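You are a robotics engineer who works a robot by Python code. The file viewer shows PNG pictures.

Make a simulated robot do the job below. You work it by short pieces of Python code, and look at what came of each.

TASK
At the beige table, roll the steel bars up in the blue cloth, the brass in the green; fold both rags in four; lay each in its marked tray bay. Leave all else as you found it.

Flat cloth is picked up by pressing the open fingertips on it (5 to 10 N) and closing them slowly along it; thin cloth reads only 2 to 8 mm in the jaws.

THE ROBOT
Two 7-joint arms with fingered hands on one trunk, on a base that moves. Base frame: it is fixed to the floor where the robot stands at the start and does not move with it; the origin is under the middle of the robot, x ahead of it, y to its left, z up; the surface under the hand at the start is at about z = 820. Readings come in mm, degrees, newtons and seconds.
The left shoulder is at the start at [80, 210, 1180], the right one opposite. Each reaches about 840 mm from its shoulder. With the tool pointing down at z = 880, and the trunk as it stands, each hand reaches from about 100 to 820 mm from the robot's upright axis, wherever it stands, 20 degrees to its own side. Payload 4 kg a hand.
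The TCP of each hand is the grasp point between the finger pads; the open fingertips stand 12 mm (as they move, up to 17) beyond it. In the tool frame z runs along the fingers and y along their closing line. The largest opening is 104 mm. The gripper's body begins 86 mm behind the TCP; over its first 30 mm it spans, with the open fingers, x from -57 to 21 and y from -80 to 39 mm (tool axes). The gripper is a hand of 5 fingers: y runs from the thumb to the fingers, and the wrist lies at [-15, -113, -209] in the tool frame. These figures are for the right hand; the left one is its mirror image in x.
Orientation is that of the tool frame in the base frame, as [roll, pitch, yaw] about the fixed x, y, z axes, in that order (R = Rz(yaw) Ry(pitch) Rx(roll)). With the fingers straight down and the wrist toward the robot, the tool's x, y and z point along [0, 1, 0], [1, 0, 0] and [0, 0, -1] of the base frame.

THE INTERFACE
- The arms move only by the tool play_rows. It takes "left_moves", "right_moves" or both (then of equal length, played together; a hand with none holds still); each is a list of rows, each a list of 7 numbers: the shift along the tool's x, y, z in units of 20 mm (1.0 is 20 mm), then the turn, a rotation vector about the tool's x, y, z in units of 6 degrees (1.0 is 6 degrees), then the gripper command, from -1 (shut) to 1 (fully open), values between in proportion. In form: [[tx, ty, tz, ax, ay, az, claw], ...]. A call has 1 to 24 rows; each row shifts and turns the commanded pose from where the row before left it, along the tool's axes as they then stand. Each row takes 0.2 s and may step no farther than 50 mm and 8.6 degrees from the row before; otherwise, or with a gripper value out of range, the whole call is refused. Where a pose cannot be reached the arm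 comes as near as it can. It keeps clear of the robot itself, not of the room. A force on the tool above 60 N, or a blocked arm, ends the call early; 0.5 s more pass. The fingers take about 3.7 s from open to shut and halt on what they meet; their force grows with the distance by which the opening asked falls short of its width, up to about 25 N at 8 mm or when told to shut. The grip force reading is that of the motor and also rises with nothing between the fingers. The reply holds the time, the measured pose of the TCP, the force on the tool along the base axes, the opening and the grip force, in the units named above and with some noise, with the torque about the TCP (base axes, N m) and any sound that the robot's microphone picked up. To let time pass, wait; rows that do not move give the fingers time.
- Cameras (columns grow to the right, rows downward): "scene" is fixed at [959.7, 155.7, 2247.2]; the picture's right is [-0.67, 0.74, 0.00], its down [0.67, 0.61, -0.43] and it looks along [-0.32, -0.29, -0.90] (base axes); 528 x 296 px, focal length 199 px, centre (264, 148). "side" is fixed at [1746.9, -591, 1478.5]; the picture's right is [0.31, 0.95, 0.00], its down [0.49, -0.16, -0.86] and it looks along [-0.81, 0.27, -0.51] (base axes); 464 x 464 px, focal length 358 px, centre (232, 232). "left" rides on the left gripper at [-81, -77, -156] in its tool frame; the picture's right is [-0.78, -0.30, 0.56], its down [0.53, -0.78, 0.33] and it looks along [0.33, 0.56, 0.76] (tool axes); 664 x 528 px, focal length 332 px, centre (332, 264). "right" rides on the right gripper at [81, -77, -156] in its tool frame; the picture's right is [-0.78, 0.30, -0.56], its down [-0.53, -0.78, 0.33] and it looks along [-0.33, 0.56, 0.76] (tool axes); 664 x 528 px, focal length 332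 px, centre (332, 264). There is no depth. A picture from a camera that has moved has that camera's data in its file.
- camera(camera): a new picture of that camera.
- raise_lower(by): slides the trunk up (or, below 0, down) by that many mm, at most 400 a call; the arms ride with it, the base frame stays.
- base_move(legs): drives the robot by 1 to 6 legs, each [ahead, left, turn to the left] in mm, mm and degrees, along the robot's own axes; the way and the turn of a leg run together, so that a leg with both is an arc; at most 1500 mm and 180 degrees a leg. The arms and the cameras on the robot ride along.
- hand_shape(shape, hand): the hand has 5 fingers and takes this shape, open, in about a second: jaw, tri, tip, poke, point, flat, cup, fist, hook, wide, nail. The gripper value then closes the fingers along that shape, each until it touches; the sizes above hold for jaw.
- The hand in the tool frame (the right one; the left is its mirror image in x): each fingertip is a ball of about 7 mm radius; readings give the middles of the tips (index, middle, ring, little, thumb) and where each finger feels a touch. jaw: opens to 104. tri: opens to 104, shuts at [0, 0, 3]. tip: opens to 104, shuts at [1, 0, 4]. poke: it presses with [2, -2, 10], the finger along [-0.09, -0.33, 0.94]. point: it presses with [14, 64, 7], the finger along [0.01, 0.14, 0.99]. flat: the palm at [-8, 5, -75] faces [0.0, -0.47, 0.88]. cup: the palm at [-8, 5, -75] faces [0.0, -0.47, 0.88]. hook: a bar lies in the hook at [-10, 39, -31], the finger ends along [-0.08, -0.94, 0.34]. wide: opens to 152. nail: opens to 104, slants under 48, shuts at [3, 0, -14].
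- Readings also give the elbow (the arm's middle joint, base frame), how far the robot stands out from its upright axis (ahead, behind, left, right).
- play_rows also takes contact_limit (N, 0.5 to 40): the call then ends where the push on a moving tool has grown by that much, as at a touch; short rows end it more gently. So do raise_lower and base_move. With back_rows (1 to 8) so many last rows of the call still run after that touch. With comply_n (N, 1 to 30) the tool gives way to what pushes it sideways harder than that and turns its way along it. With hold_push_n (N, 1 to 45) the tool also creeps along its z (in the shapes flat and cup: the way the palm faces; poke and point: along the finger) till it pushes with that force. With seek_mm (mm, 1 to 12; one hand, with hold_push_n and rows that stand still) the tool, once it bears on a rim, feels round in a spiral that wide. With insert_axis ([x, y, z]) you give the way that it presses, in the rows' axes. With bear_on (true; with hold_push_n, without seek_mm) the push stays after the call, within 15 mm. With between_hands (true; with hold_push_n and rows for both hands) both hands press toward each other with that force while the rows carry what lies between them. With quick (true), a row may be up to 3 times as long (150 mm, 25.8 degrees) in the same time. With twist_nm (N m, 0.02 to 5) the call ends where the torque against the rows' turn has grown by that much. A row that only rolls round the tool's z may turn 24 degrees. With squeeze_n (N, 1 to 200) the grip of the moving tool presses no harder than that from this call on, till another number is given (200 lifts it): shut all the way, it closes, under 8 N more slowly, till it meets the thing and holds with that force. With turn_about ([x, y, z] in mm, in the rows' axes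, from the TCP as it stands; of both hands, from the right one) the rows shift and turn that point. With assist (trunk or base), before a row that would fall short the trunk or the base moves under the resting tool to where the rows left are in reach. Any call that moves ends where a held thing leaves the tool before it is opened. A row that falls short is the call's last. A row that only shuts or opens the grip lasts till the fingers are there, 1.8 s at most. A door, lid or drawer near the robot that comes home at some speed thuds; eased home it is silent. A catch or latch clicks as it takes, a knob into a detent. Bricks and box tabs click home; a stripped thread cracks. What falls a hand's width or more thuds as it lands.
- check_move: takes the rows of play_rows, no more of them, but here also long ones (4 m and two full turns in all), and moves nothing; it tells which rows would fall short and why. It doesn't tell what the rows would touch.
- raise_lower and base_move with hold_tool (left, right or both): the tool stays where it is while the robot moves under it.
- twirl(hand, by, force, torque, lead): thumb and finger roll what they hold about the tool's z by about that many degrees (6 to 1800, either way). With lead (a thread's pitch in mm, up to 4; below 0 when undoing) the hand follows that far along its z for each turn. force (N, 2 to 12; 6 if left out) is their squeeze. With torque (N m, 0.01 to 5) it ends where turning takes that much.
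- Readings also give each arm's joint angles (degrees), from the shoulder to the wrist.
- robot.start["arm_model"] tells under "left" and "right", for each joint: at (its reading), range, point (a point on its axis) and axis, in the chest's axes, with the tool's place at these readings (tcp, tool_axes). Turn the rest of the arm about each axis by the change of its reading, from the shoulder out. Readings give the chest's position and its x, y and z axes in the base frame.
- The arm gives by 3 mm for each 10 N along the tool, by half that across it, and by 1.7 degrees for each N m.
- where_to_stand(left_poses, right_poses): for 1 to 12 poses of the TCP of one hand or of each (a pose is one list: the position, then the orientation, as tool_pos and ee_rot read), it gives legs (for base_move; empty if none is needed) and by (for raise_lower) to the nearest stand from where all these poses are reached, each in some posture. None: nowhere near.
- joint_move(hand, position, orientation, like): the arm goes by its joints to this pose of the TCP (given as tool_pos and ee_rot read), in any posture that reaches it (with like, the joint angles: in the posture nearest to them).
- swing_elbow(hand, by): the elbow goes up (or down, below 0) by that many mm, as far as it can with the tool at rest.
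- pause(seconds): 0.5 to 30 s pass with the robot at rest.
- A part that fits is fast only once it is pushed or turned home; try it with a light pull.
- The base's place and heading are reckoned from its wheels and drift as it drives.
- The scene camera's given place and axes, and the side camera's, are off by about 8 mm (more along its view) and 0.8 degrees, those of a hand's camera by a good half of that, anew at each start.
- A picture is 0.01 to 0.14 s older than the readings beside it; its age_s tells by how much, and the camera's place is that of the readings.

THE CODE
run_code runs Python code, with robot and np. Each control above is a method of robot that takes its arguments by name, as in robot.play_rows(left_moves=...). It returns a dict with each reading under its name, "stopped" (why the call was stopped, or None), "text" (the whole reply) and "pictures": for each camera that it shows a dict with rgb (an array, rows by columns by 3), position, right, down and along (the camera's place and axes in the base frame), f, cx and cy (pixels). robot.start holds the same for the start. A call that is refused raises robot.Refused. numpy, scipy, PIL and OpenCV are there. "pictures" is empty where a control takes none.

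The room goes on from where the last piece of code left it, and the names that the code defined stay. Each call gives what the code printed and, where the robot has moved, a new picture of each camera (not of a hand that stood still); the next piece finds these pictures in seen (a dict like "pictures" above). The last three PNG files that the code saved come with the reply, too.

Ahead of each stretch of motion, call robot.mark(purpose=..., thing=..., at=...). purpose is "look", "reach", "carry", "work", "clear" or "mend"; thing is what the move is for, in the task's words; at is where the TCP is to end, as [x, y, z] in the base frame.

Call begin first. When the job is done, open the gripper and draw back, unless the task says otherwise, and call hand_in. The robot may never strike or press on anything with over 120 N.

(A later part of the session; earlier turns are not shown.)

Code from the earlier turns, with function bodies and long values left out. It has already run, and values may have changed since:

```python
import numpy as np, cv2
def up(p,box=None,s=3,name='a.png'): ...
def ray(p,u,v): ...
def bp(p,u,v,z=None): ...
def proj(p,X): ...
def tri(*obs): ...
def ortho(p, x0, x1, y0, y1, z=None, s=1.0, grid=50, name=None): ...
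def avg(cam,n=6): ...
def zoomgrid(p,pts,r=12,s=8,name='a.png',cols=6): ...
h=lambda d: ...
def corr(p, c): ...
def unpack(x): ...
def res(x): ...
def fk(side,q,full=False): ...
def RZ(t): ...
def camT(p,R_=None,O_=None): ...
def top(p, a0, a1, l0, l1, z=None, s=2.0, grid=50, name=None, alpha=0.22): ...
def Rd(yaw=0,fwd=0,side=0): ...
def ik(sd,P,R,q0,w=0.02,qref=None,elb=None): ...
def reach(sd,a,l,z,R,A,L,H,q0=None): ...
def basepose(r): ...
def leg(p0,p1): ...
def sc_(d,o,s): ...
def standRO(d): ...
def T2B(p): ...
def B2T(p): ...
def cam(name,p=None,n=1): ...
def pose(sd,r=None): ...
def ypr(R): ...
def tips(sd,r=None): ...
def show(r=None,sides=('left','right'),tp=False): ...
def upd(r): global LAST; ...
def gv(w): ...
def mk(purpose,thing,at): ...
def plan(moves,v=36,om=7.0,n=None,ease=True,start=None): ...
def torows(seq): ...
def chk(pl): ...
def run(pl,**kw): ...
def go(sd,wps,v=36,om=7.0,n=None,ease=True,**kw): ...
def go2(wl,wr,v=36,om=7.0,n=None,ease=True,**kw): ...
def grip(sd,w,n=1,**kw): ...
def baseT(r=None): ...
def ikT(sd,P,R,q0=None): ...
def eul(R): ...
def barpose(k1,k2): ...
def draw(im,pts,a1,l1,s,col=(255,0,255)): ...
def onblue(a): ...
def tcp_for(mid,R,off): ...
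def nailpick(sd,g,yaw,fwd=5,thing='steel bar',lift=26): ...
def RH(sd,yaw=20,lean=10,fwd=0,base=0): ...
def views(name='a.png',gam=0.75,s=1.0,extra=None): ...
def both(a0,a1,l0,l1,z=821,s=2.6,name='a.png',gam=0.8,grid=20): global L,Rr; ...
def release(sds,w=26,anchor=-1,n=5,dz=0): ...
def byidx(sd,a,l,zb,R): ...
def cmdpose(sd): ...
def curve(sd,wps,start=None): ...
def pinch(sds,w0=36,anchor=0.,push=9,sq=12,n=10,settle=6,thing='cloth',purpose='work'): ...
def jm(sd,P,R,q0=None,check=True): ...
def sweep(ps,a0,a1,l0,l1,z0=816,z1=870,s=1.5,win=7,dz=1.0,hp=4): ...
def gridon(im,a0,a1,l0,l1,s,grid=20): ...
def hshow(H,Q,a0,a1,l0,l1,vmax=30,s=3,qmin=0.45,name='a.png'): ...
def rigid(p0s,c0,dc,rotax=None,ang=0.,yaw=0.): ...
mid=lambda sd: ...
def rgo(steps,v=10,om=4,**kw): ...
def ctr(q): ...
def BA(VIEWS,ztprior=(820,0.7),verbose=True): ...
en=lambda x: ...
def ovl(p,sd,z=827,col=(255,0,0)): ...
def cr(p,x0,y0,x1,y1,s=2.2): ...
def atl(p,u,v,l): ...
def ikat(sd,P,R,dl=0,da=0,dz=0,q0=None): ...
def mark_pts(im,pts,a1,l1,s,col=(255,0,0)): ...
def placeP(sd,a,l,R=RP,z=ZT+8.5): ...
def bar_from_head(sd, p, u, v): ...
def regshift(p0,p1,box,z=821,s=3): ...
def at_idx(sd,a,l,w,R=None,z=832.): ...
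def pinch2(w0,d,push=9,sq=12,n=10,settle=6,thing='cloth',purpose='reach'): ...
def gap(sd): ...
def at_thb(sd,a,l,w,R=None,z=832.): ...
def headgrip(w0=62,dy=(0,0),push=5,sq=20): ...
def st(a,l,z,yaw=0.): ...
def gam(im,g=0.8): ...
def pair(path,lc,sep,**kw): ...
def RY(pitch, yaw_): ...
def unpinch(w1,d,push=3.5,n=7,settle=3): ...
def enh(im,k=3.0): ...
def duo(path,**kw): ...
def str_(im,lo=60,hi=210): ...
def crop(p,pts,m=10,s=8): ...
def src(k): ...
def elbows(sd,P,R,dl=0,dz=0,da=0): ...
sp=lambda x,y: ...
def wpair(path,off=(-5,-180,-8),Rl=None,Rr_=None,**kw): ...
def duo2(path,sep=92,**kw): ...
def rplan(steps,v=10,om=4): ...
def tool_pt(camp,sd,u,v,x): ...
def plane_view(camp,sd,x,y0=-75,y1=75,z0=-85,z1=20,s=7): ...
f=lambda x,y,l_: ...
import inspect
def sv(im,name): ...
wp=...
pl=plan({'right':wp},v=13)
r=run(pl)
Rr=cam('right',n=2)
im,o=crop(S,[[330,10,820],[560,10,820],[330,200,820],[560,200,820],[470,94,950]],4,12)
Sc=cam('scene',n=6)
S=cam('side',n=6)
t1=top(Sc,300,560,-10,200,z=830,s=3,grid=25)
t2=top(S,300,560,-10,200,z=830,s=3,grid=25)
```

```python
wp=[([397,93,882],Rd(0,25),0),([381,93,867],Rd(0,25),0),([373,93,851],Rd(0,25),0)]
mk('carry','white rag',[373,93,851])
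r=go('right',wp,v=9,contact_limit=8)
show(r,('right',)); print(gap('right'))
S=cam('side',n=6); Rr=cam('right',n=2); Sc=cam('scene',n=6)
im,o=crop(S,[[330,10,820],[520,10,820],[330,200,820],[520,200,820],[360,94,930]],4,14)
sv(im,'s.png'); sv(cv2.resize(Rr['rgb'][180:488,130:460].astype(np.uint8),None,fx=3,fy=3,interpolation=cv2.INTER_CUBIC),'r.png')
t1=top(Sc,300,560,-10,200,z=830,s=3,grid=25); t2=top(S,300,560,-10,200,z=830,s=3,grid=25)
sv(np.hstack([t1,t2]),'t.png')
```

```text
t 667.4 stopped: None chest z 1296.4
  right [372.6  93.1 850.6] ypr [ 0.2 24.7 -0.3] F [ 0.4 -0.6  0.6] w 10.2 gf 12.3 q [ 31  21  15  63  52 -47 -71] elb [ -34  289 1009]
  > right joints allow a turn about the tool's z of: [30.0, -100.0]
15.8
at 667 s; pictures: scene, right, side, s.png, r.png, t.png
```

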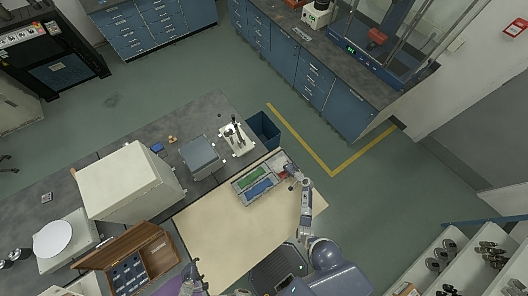

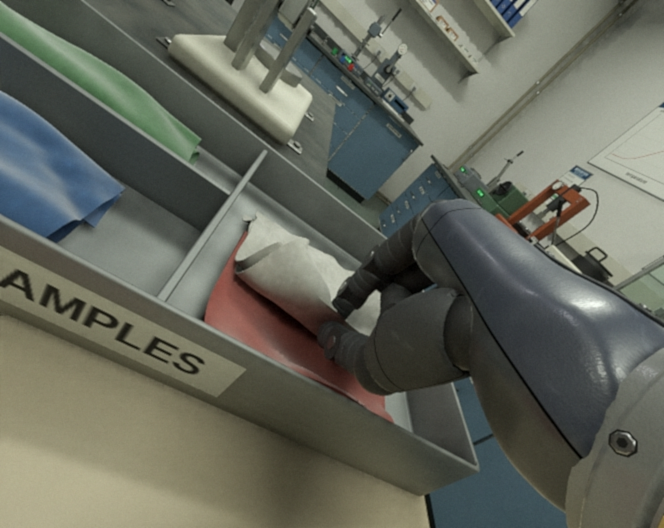

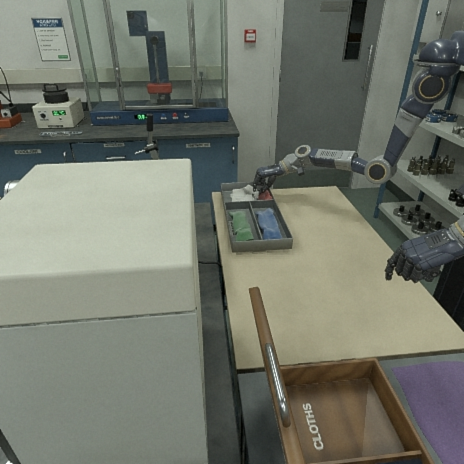

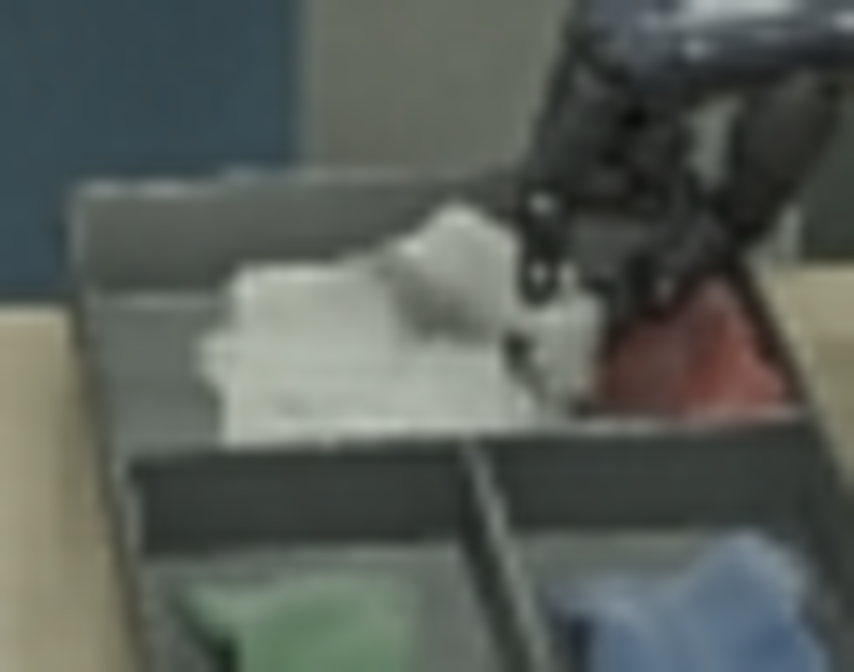

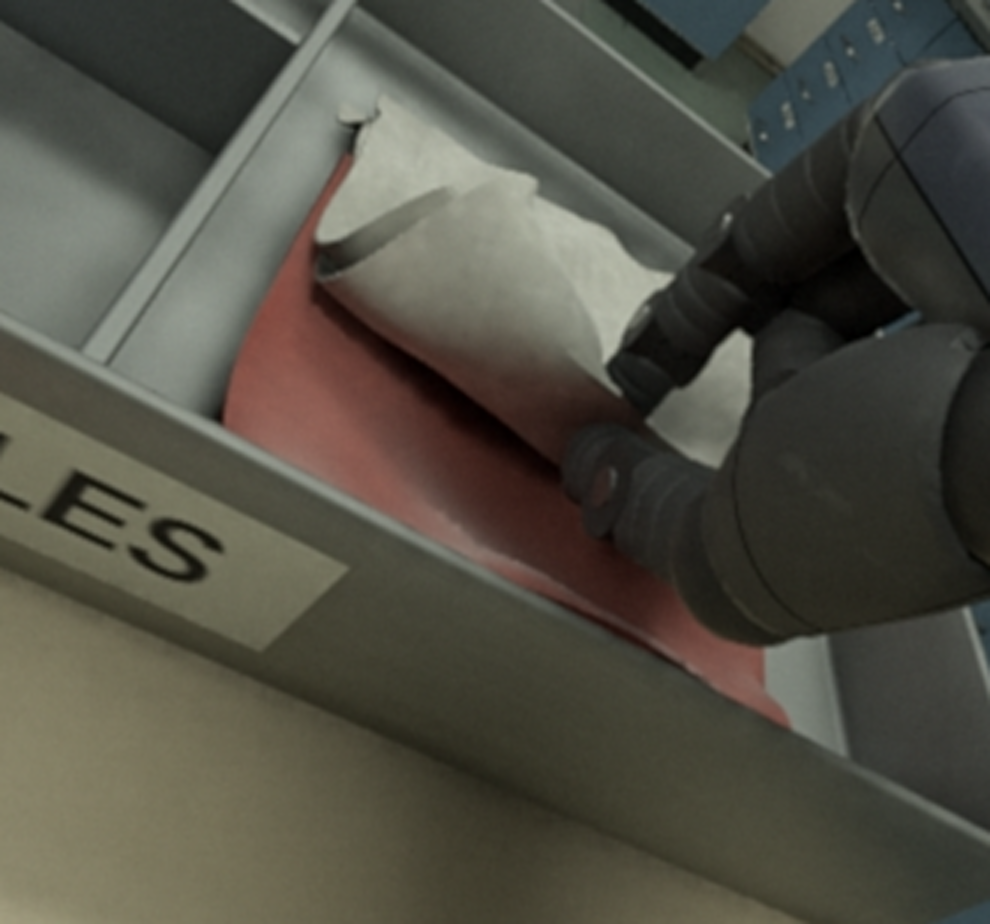

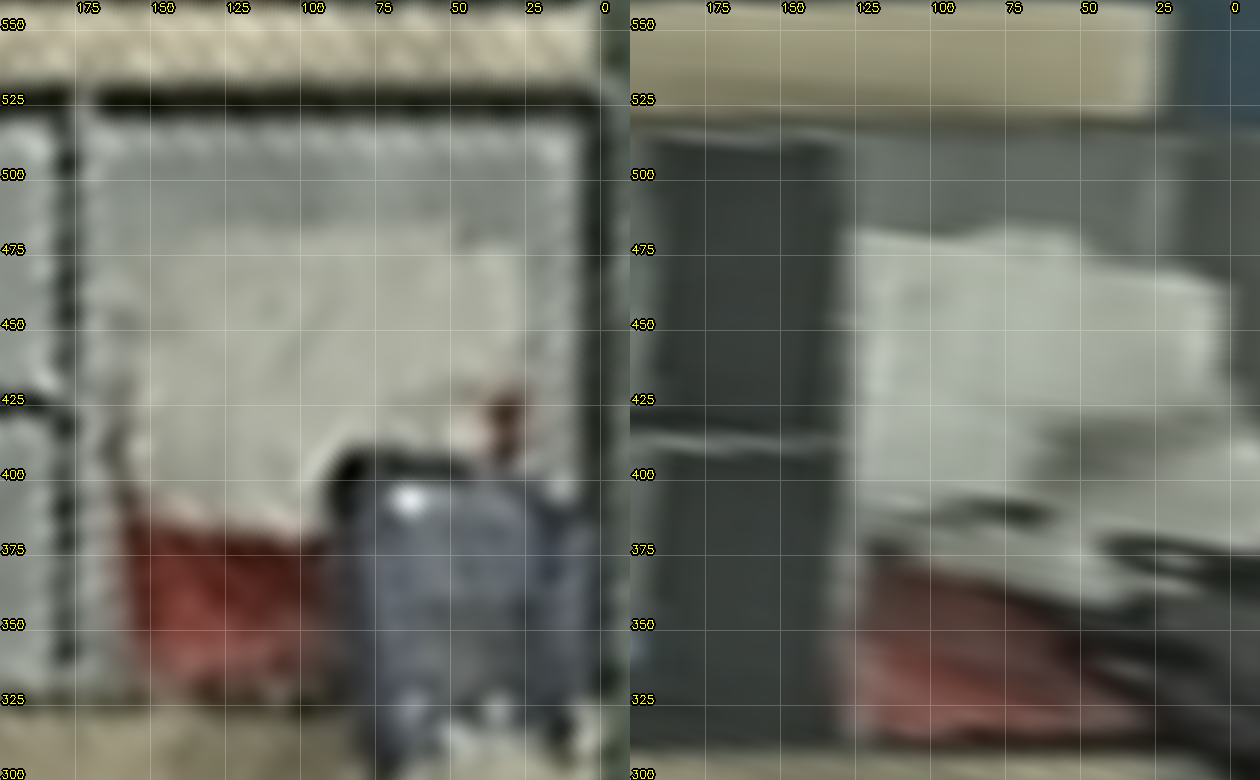

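```python
p,R=pose('right')
mk('clear','white rag',p+[-4,0,5])
r=run({'right':[(p,R,0),(p+[0,0,1],Rd(0,23),14),(p+[-1.5,0,2.5],Rd(0,19),26),(p+[-3,0,4],Rd(0,15),26),(p+[-4,0,5],Rd(0,12),26)]})
show(r,('right',)); print(gap('right')); print(tips('right').round())
S=cam('side',n=6); Rr=cam('right',n=2); Sc=cam('scene',n=6)
im,o=crop(S,[[330,10,820],[520,10,820],[330,200,820],[520,200,820],[360,94,930]],4,14)
sv(im,'s.png'); sv(cv2.resize(Rr['rgb'][180:488,130:460].astype(np.uint8),None,fx=3,fy=3,interpolation=cv2.INTER_CUBIC),'r.png')
```

```text
t 668.8 stopped: None chest z 1296.4
  right [368.9  93.1 856.2] ypr [-0.1 12.2  0.2] F [ 0.8 -0.3  0. ] w 27.5 gf 0.0 q [ 30  26  12  65  32 -55 -53] elb [ -13  276 1018]
  > right joints allow a turn about the tool's z of: [150.0, -70.0]
42.8
[[390.  93. 857.]
 [354.  86. 902.]
 [351.  68. 909.]
 [348.  56. 913.]
 [348.  93. 849.]]
at 669 s; pictures: scene, right, side, s.png, r.png
```

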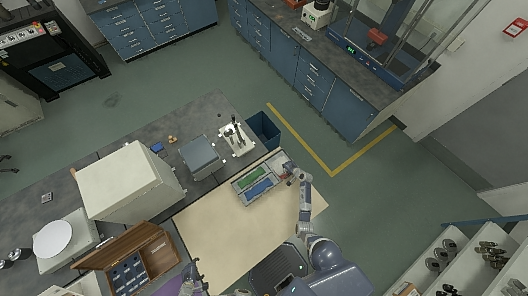

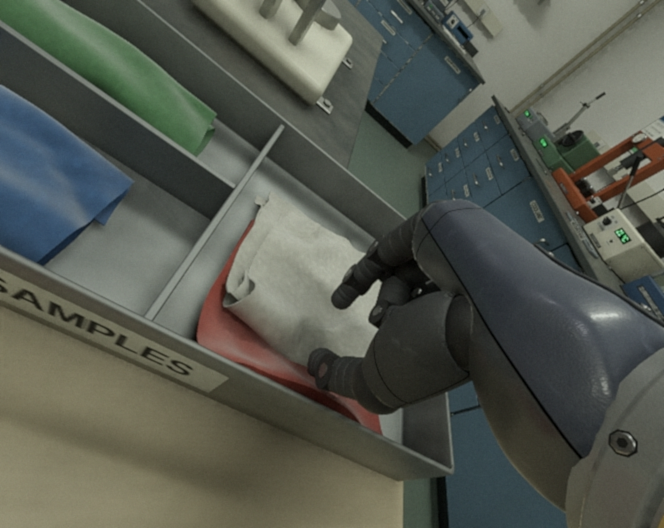

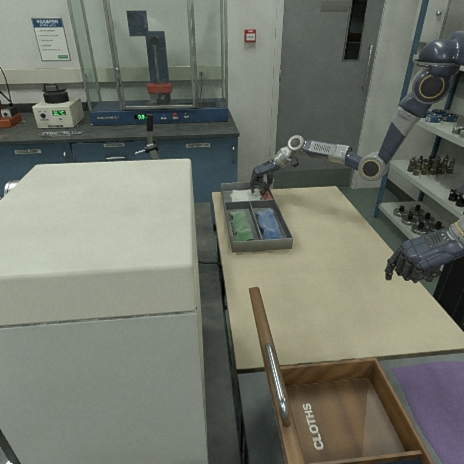

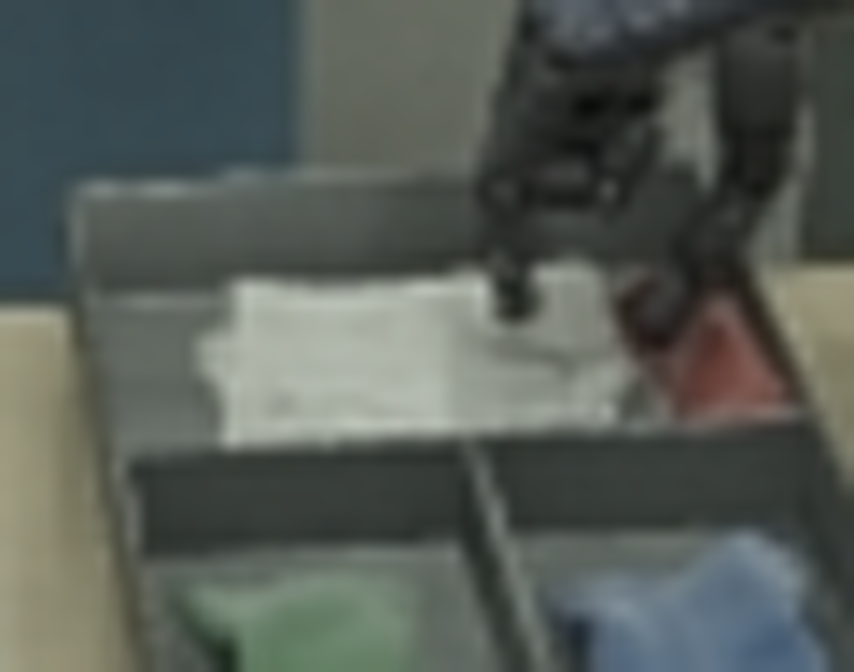

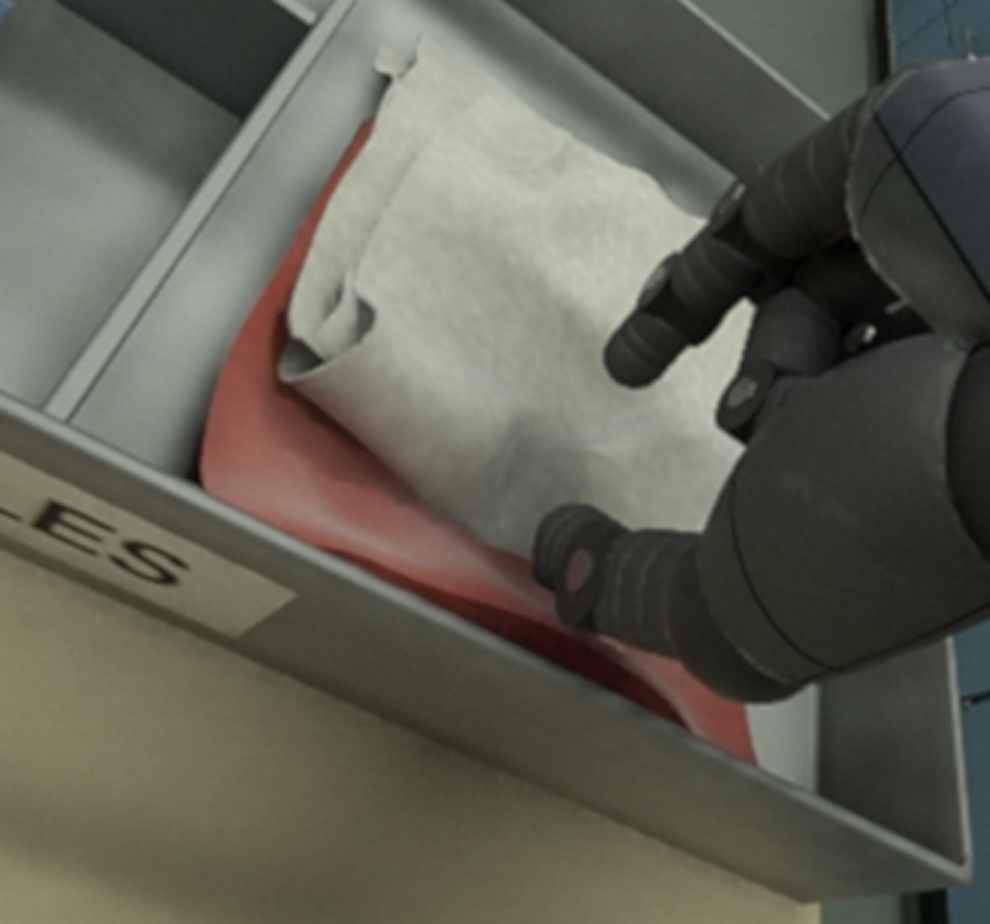

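```python
wp=[([370,93,890],Rd(0,12),28),([355,90,945],Rd(0,11),50),([300,78,985],Rd(0,9),85),([255,70,995],Rd(0,8),104)]
pl=plan({'right':wp},v=22)
chk(pl)
mk('clear','white rag',[255,70,995])
r=run(pl)
show(r)
S=cam('side',n=6); Rr=cam('right',n=3); Sc=cam('scene',n=6)
im,o=crop(S,[[320,10,820],[520,10,820],[320,680,820],[520,680,820],[360,94,900]],6,10)
sv(im,'s.png'); sv(cv2.resize(Rr['rgb'].astype(np.uint8),None,fx=1.8,fy=1.8,interpolation=cv2.INTER_CUBIC),'r.png')
t1=top(Sc,280,580,-20,560,z=835,s=2.2,grid=50)
sv(t1,'t.png')
```

```text
check(11 rows): every row is in reach
right fingertips at the last pose, as now bent (base frame): [[513.0, 41.0, 994.0], [512.0, 73.0, 1042.0], [496.0, 80.0, 1050.0], [484.0, 85.0, 1055.0], [521.0, 82.0, 989.0]]
t 671.4 stopped: None chest z 1296.4
  left [170.2 849.5 986.4] ypr [-10.   -0.3 -10.2] F [-1.1 -0.2  1. ] w 72.0 gf 0.1 q [  15    8   31  119   33 -108  -37] elb [-85 747 997]
  right [255.5  70.4 995. ] ypr [ 0.  8. -0.] F [ 2.   0.5 -0.5] w 96.0 gf 0.2 q [ 39  25  14  96  29 -91 -46] elb [ -24  263 1017]
  > right joints allow a turn about the tool's z of: [230.0, -160.0]
at 673 s; pictures: scene, right, side, s.png, r.png, t.png
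```

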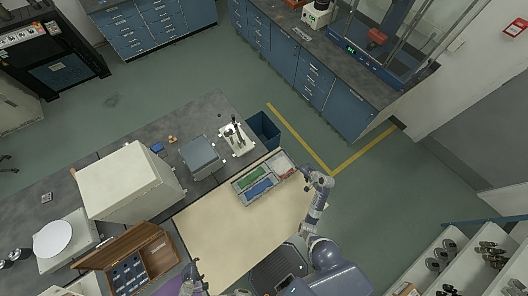

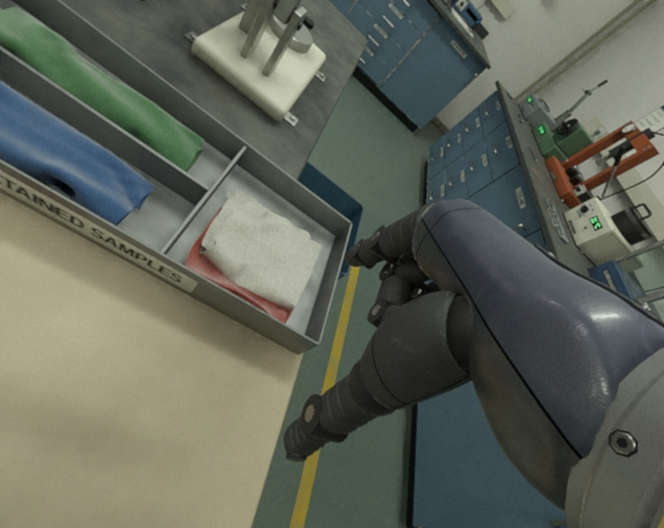

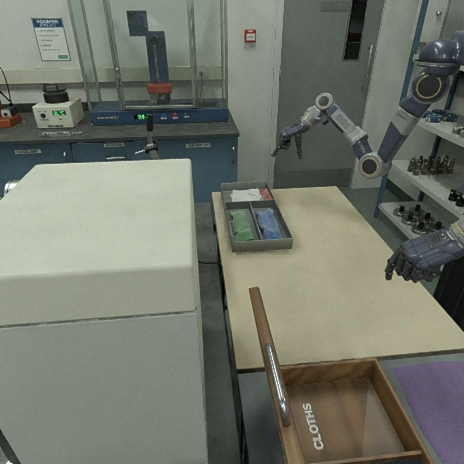

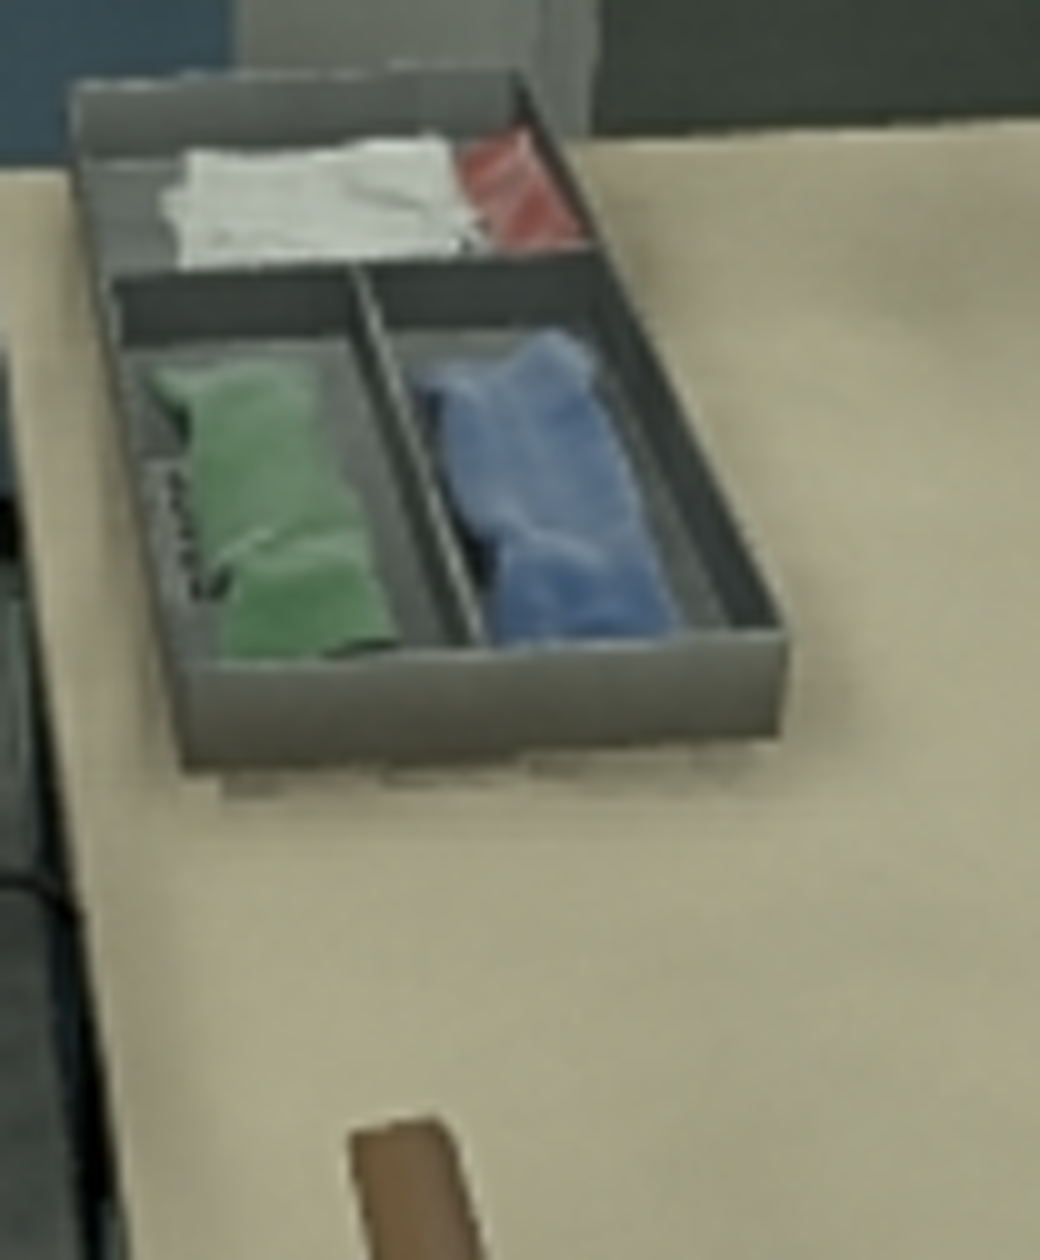

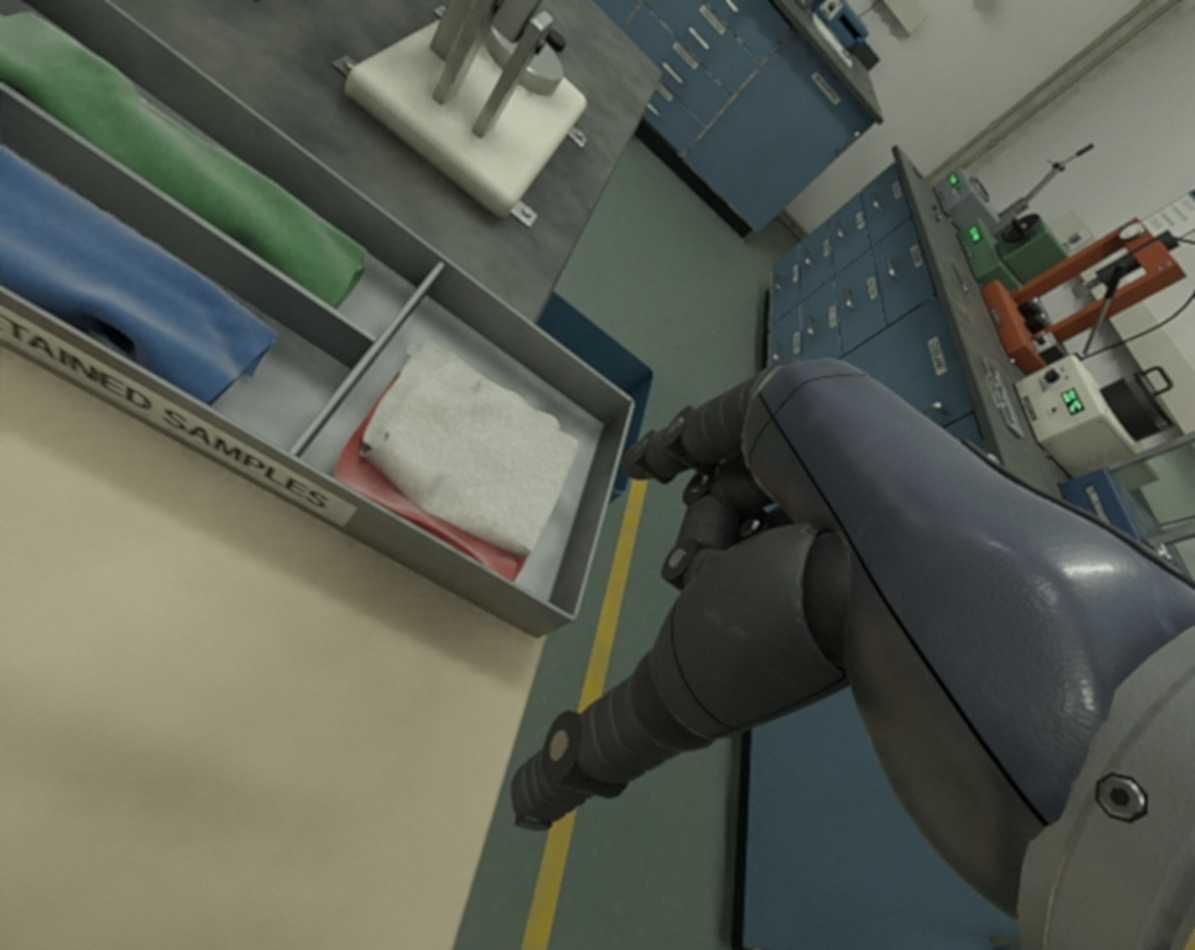

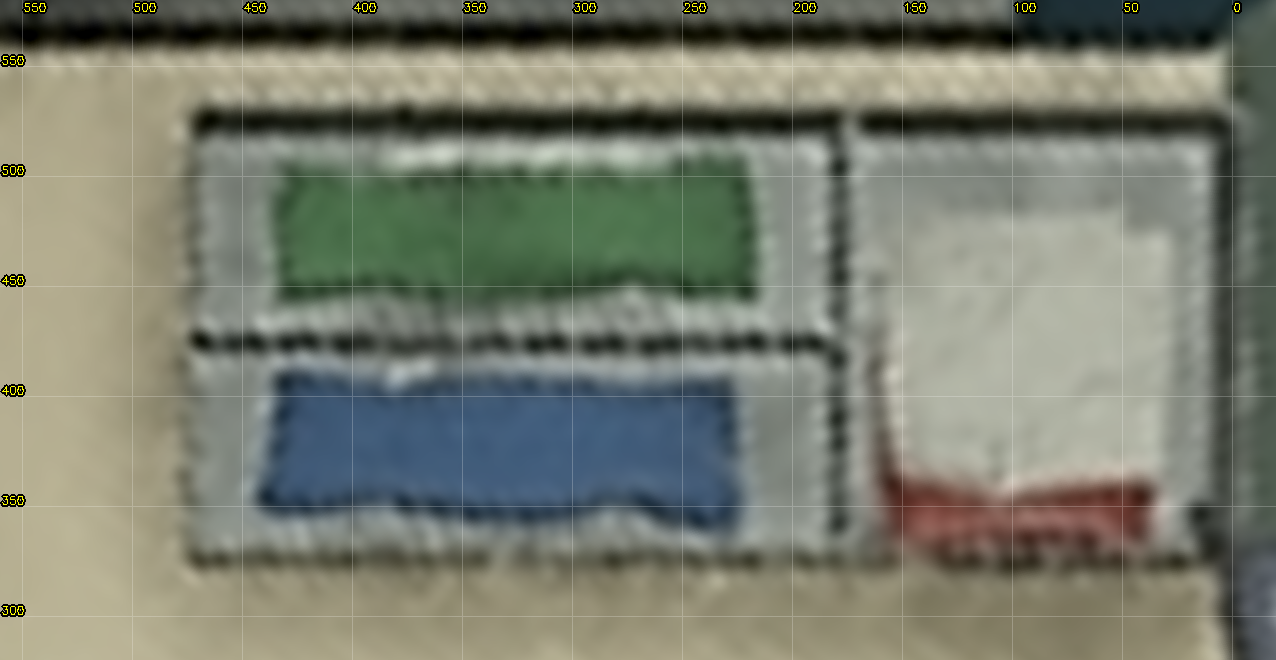

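```python
st=robot.start['pictures']
a0=st['scene']['rgb'].astype(np.uint8); a1=np.clip(Sc['rgb'],0,255).astype(np.uint8)
def z(im,s): return cv2.resize(im,None,fx=s,fy=s,interpolation=cv2.INTER_CUBIC)
sv(np.vstack([z(a0[80:296,0:380],3),z(a1[80:296,0:380],3)]),'sc.png')
b0=st['side']['rgb'].astype(np.uint8); b1=np.clip(S['rgb'],0,255).astype(np.uint8)
sv(np.hstack([z(b0,1.6),z(b1,1.6)]),'sd.png')
sv(top(Rr,300,540,-10,200,z=838,s=4,grid=25),'t.png')
```

```text
at 673 s; pictures: sc.png, sd.png, t.png
```

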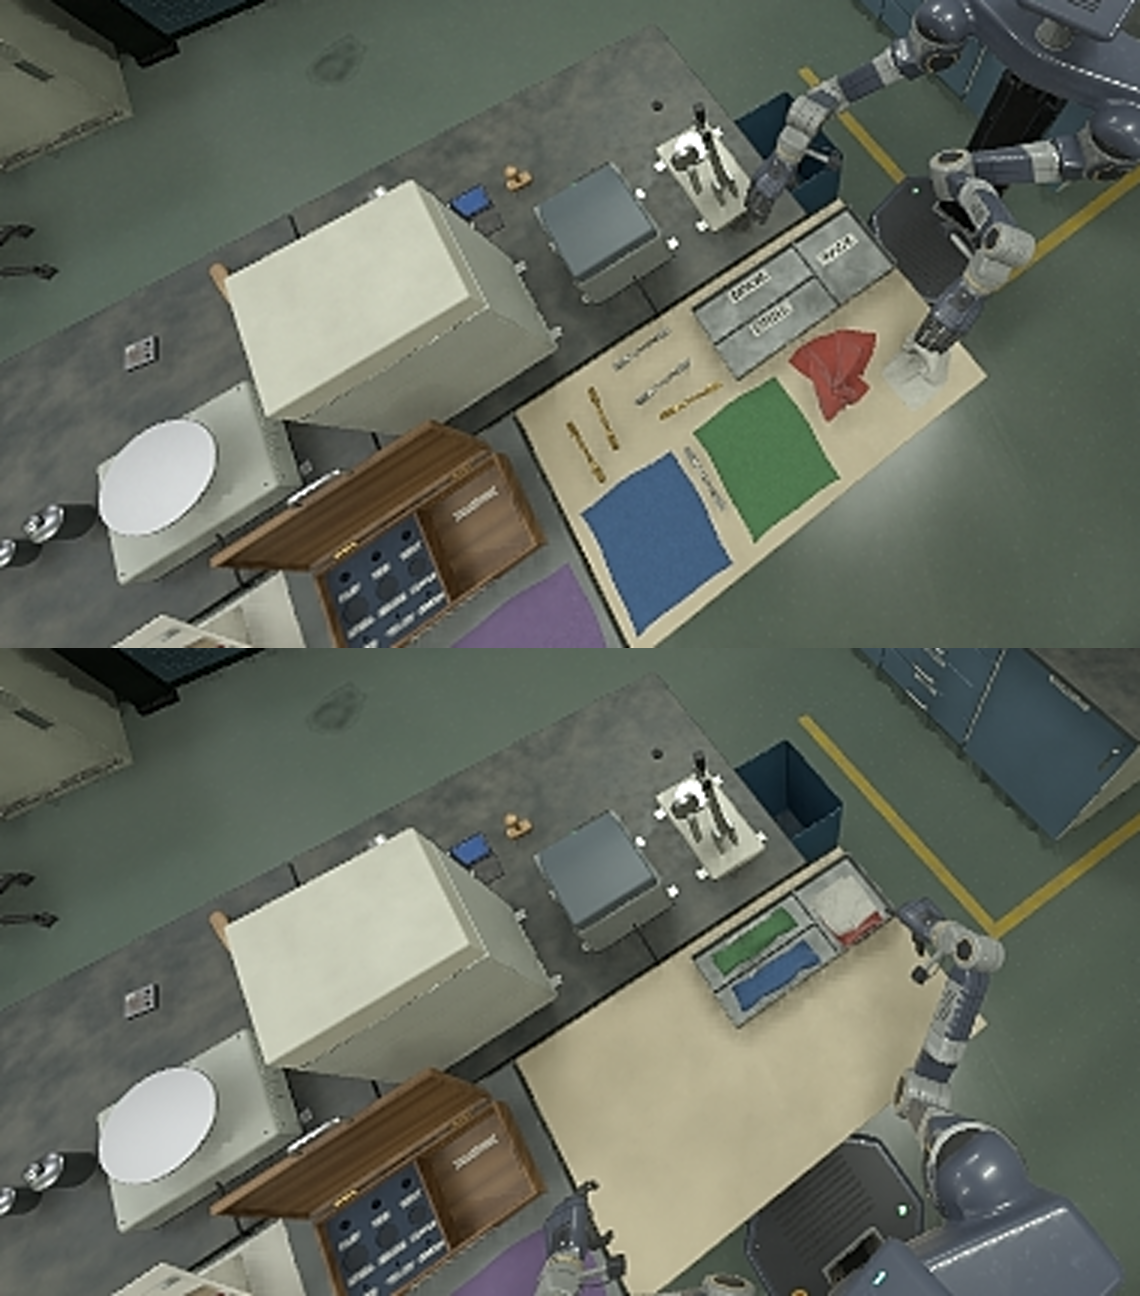

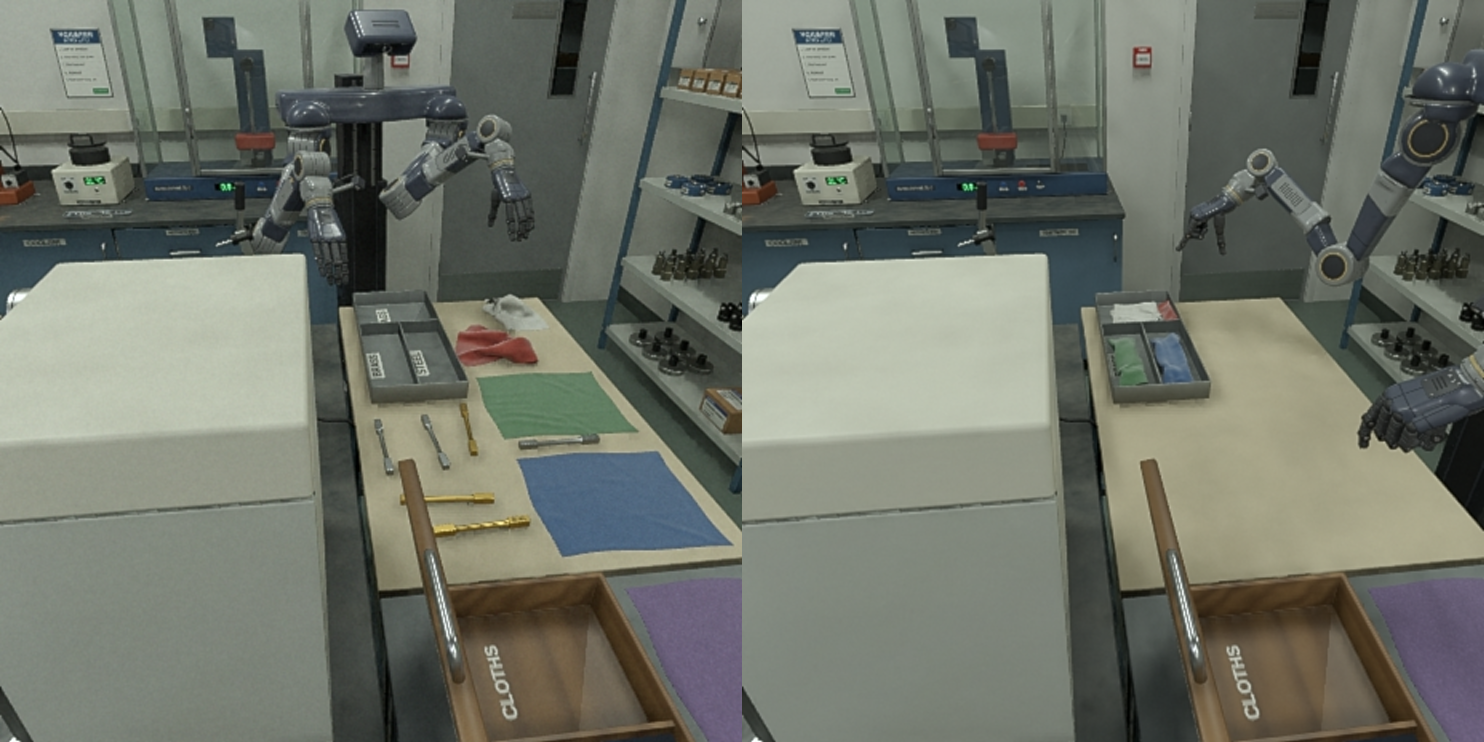

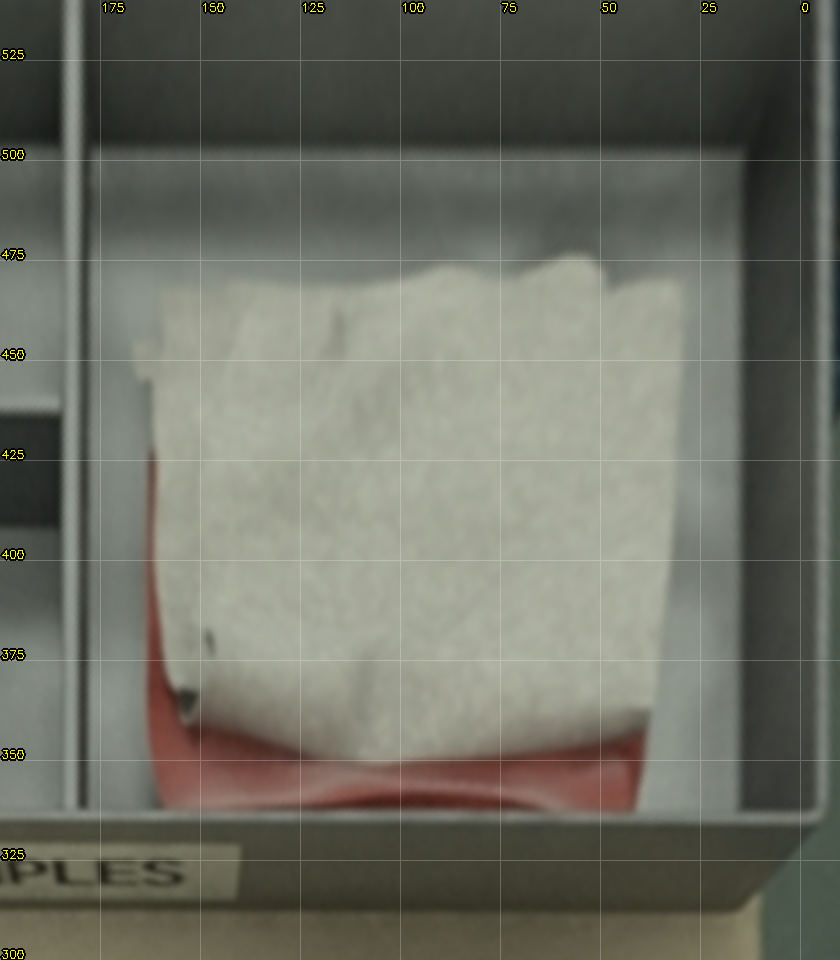

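Request:
hand_in()

```text
Handed in.
```

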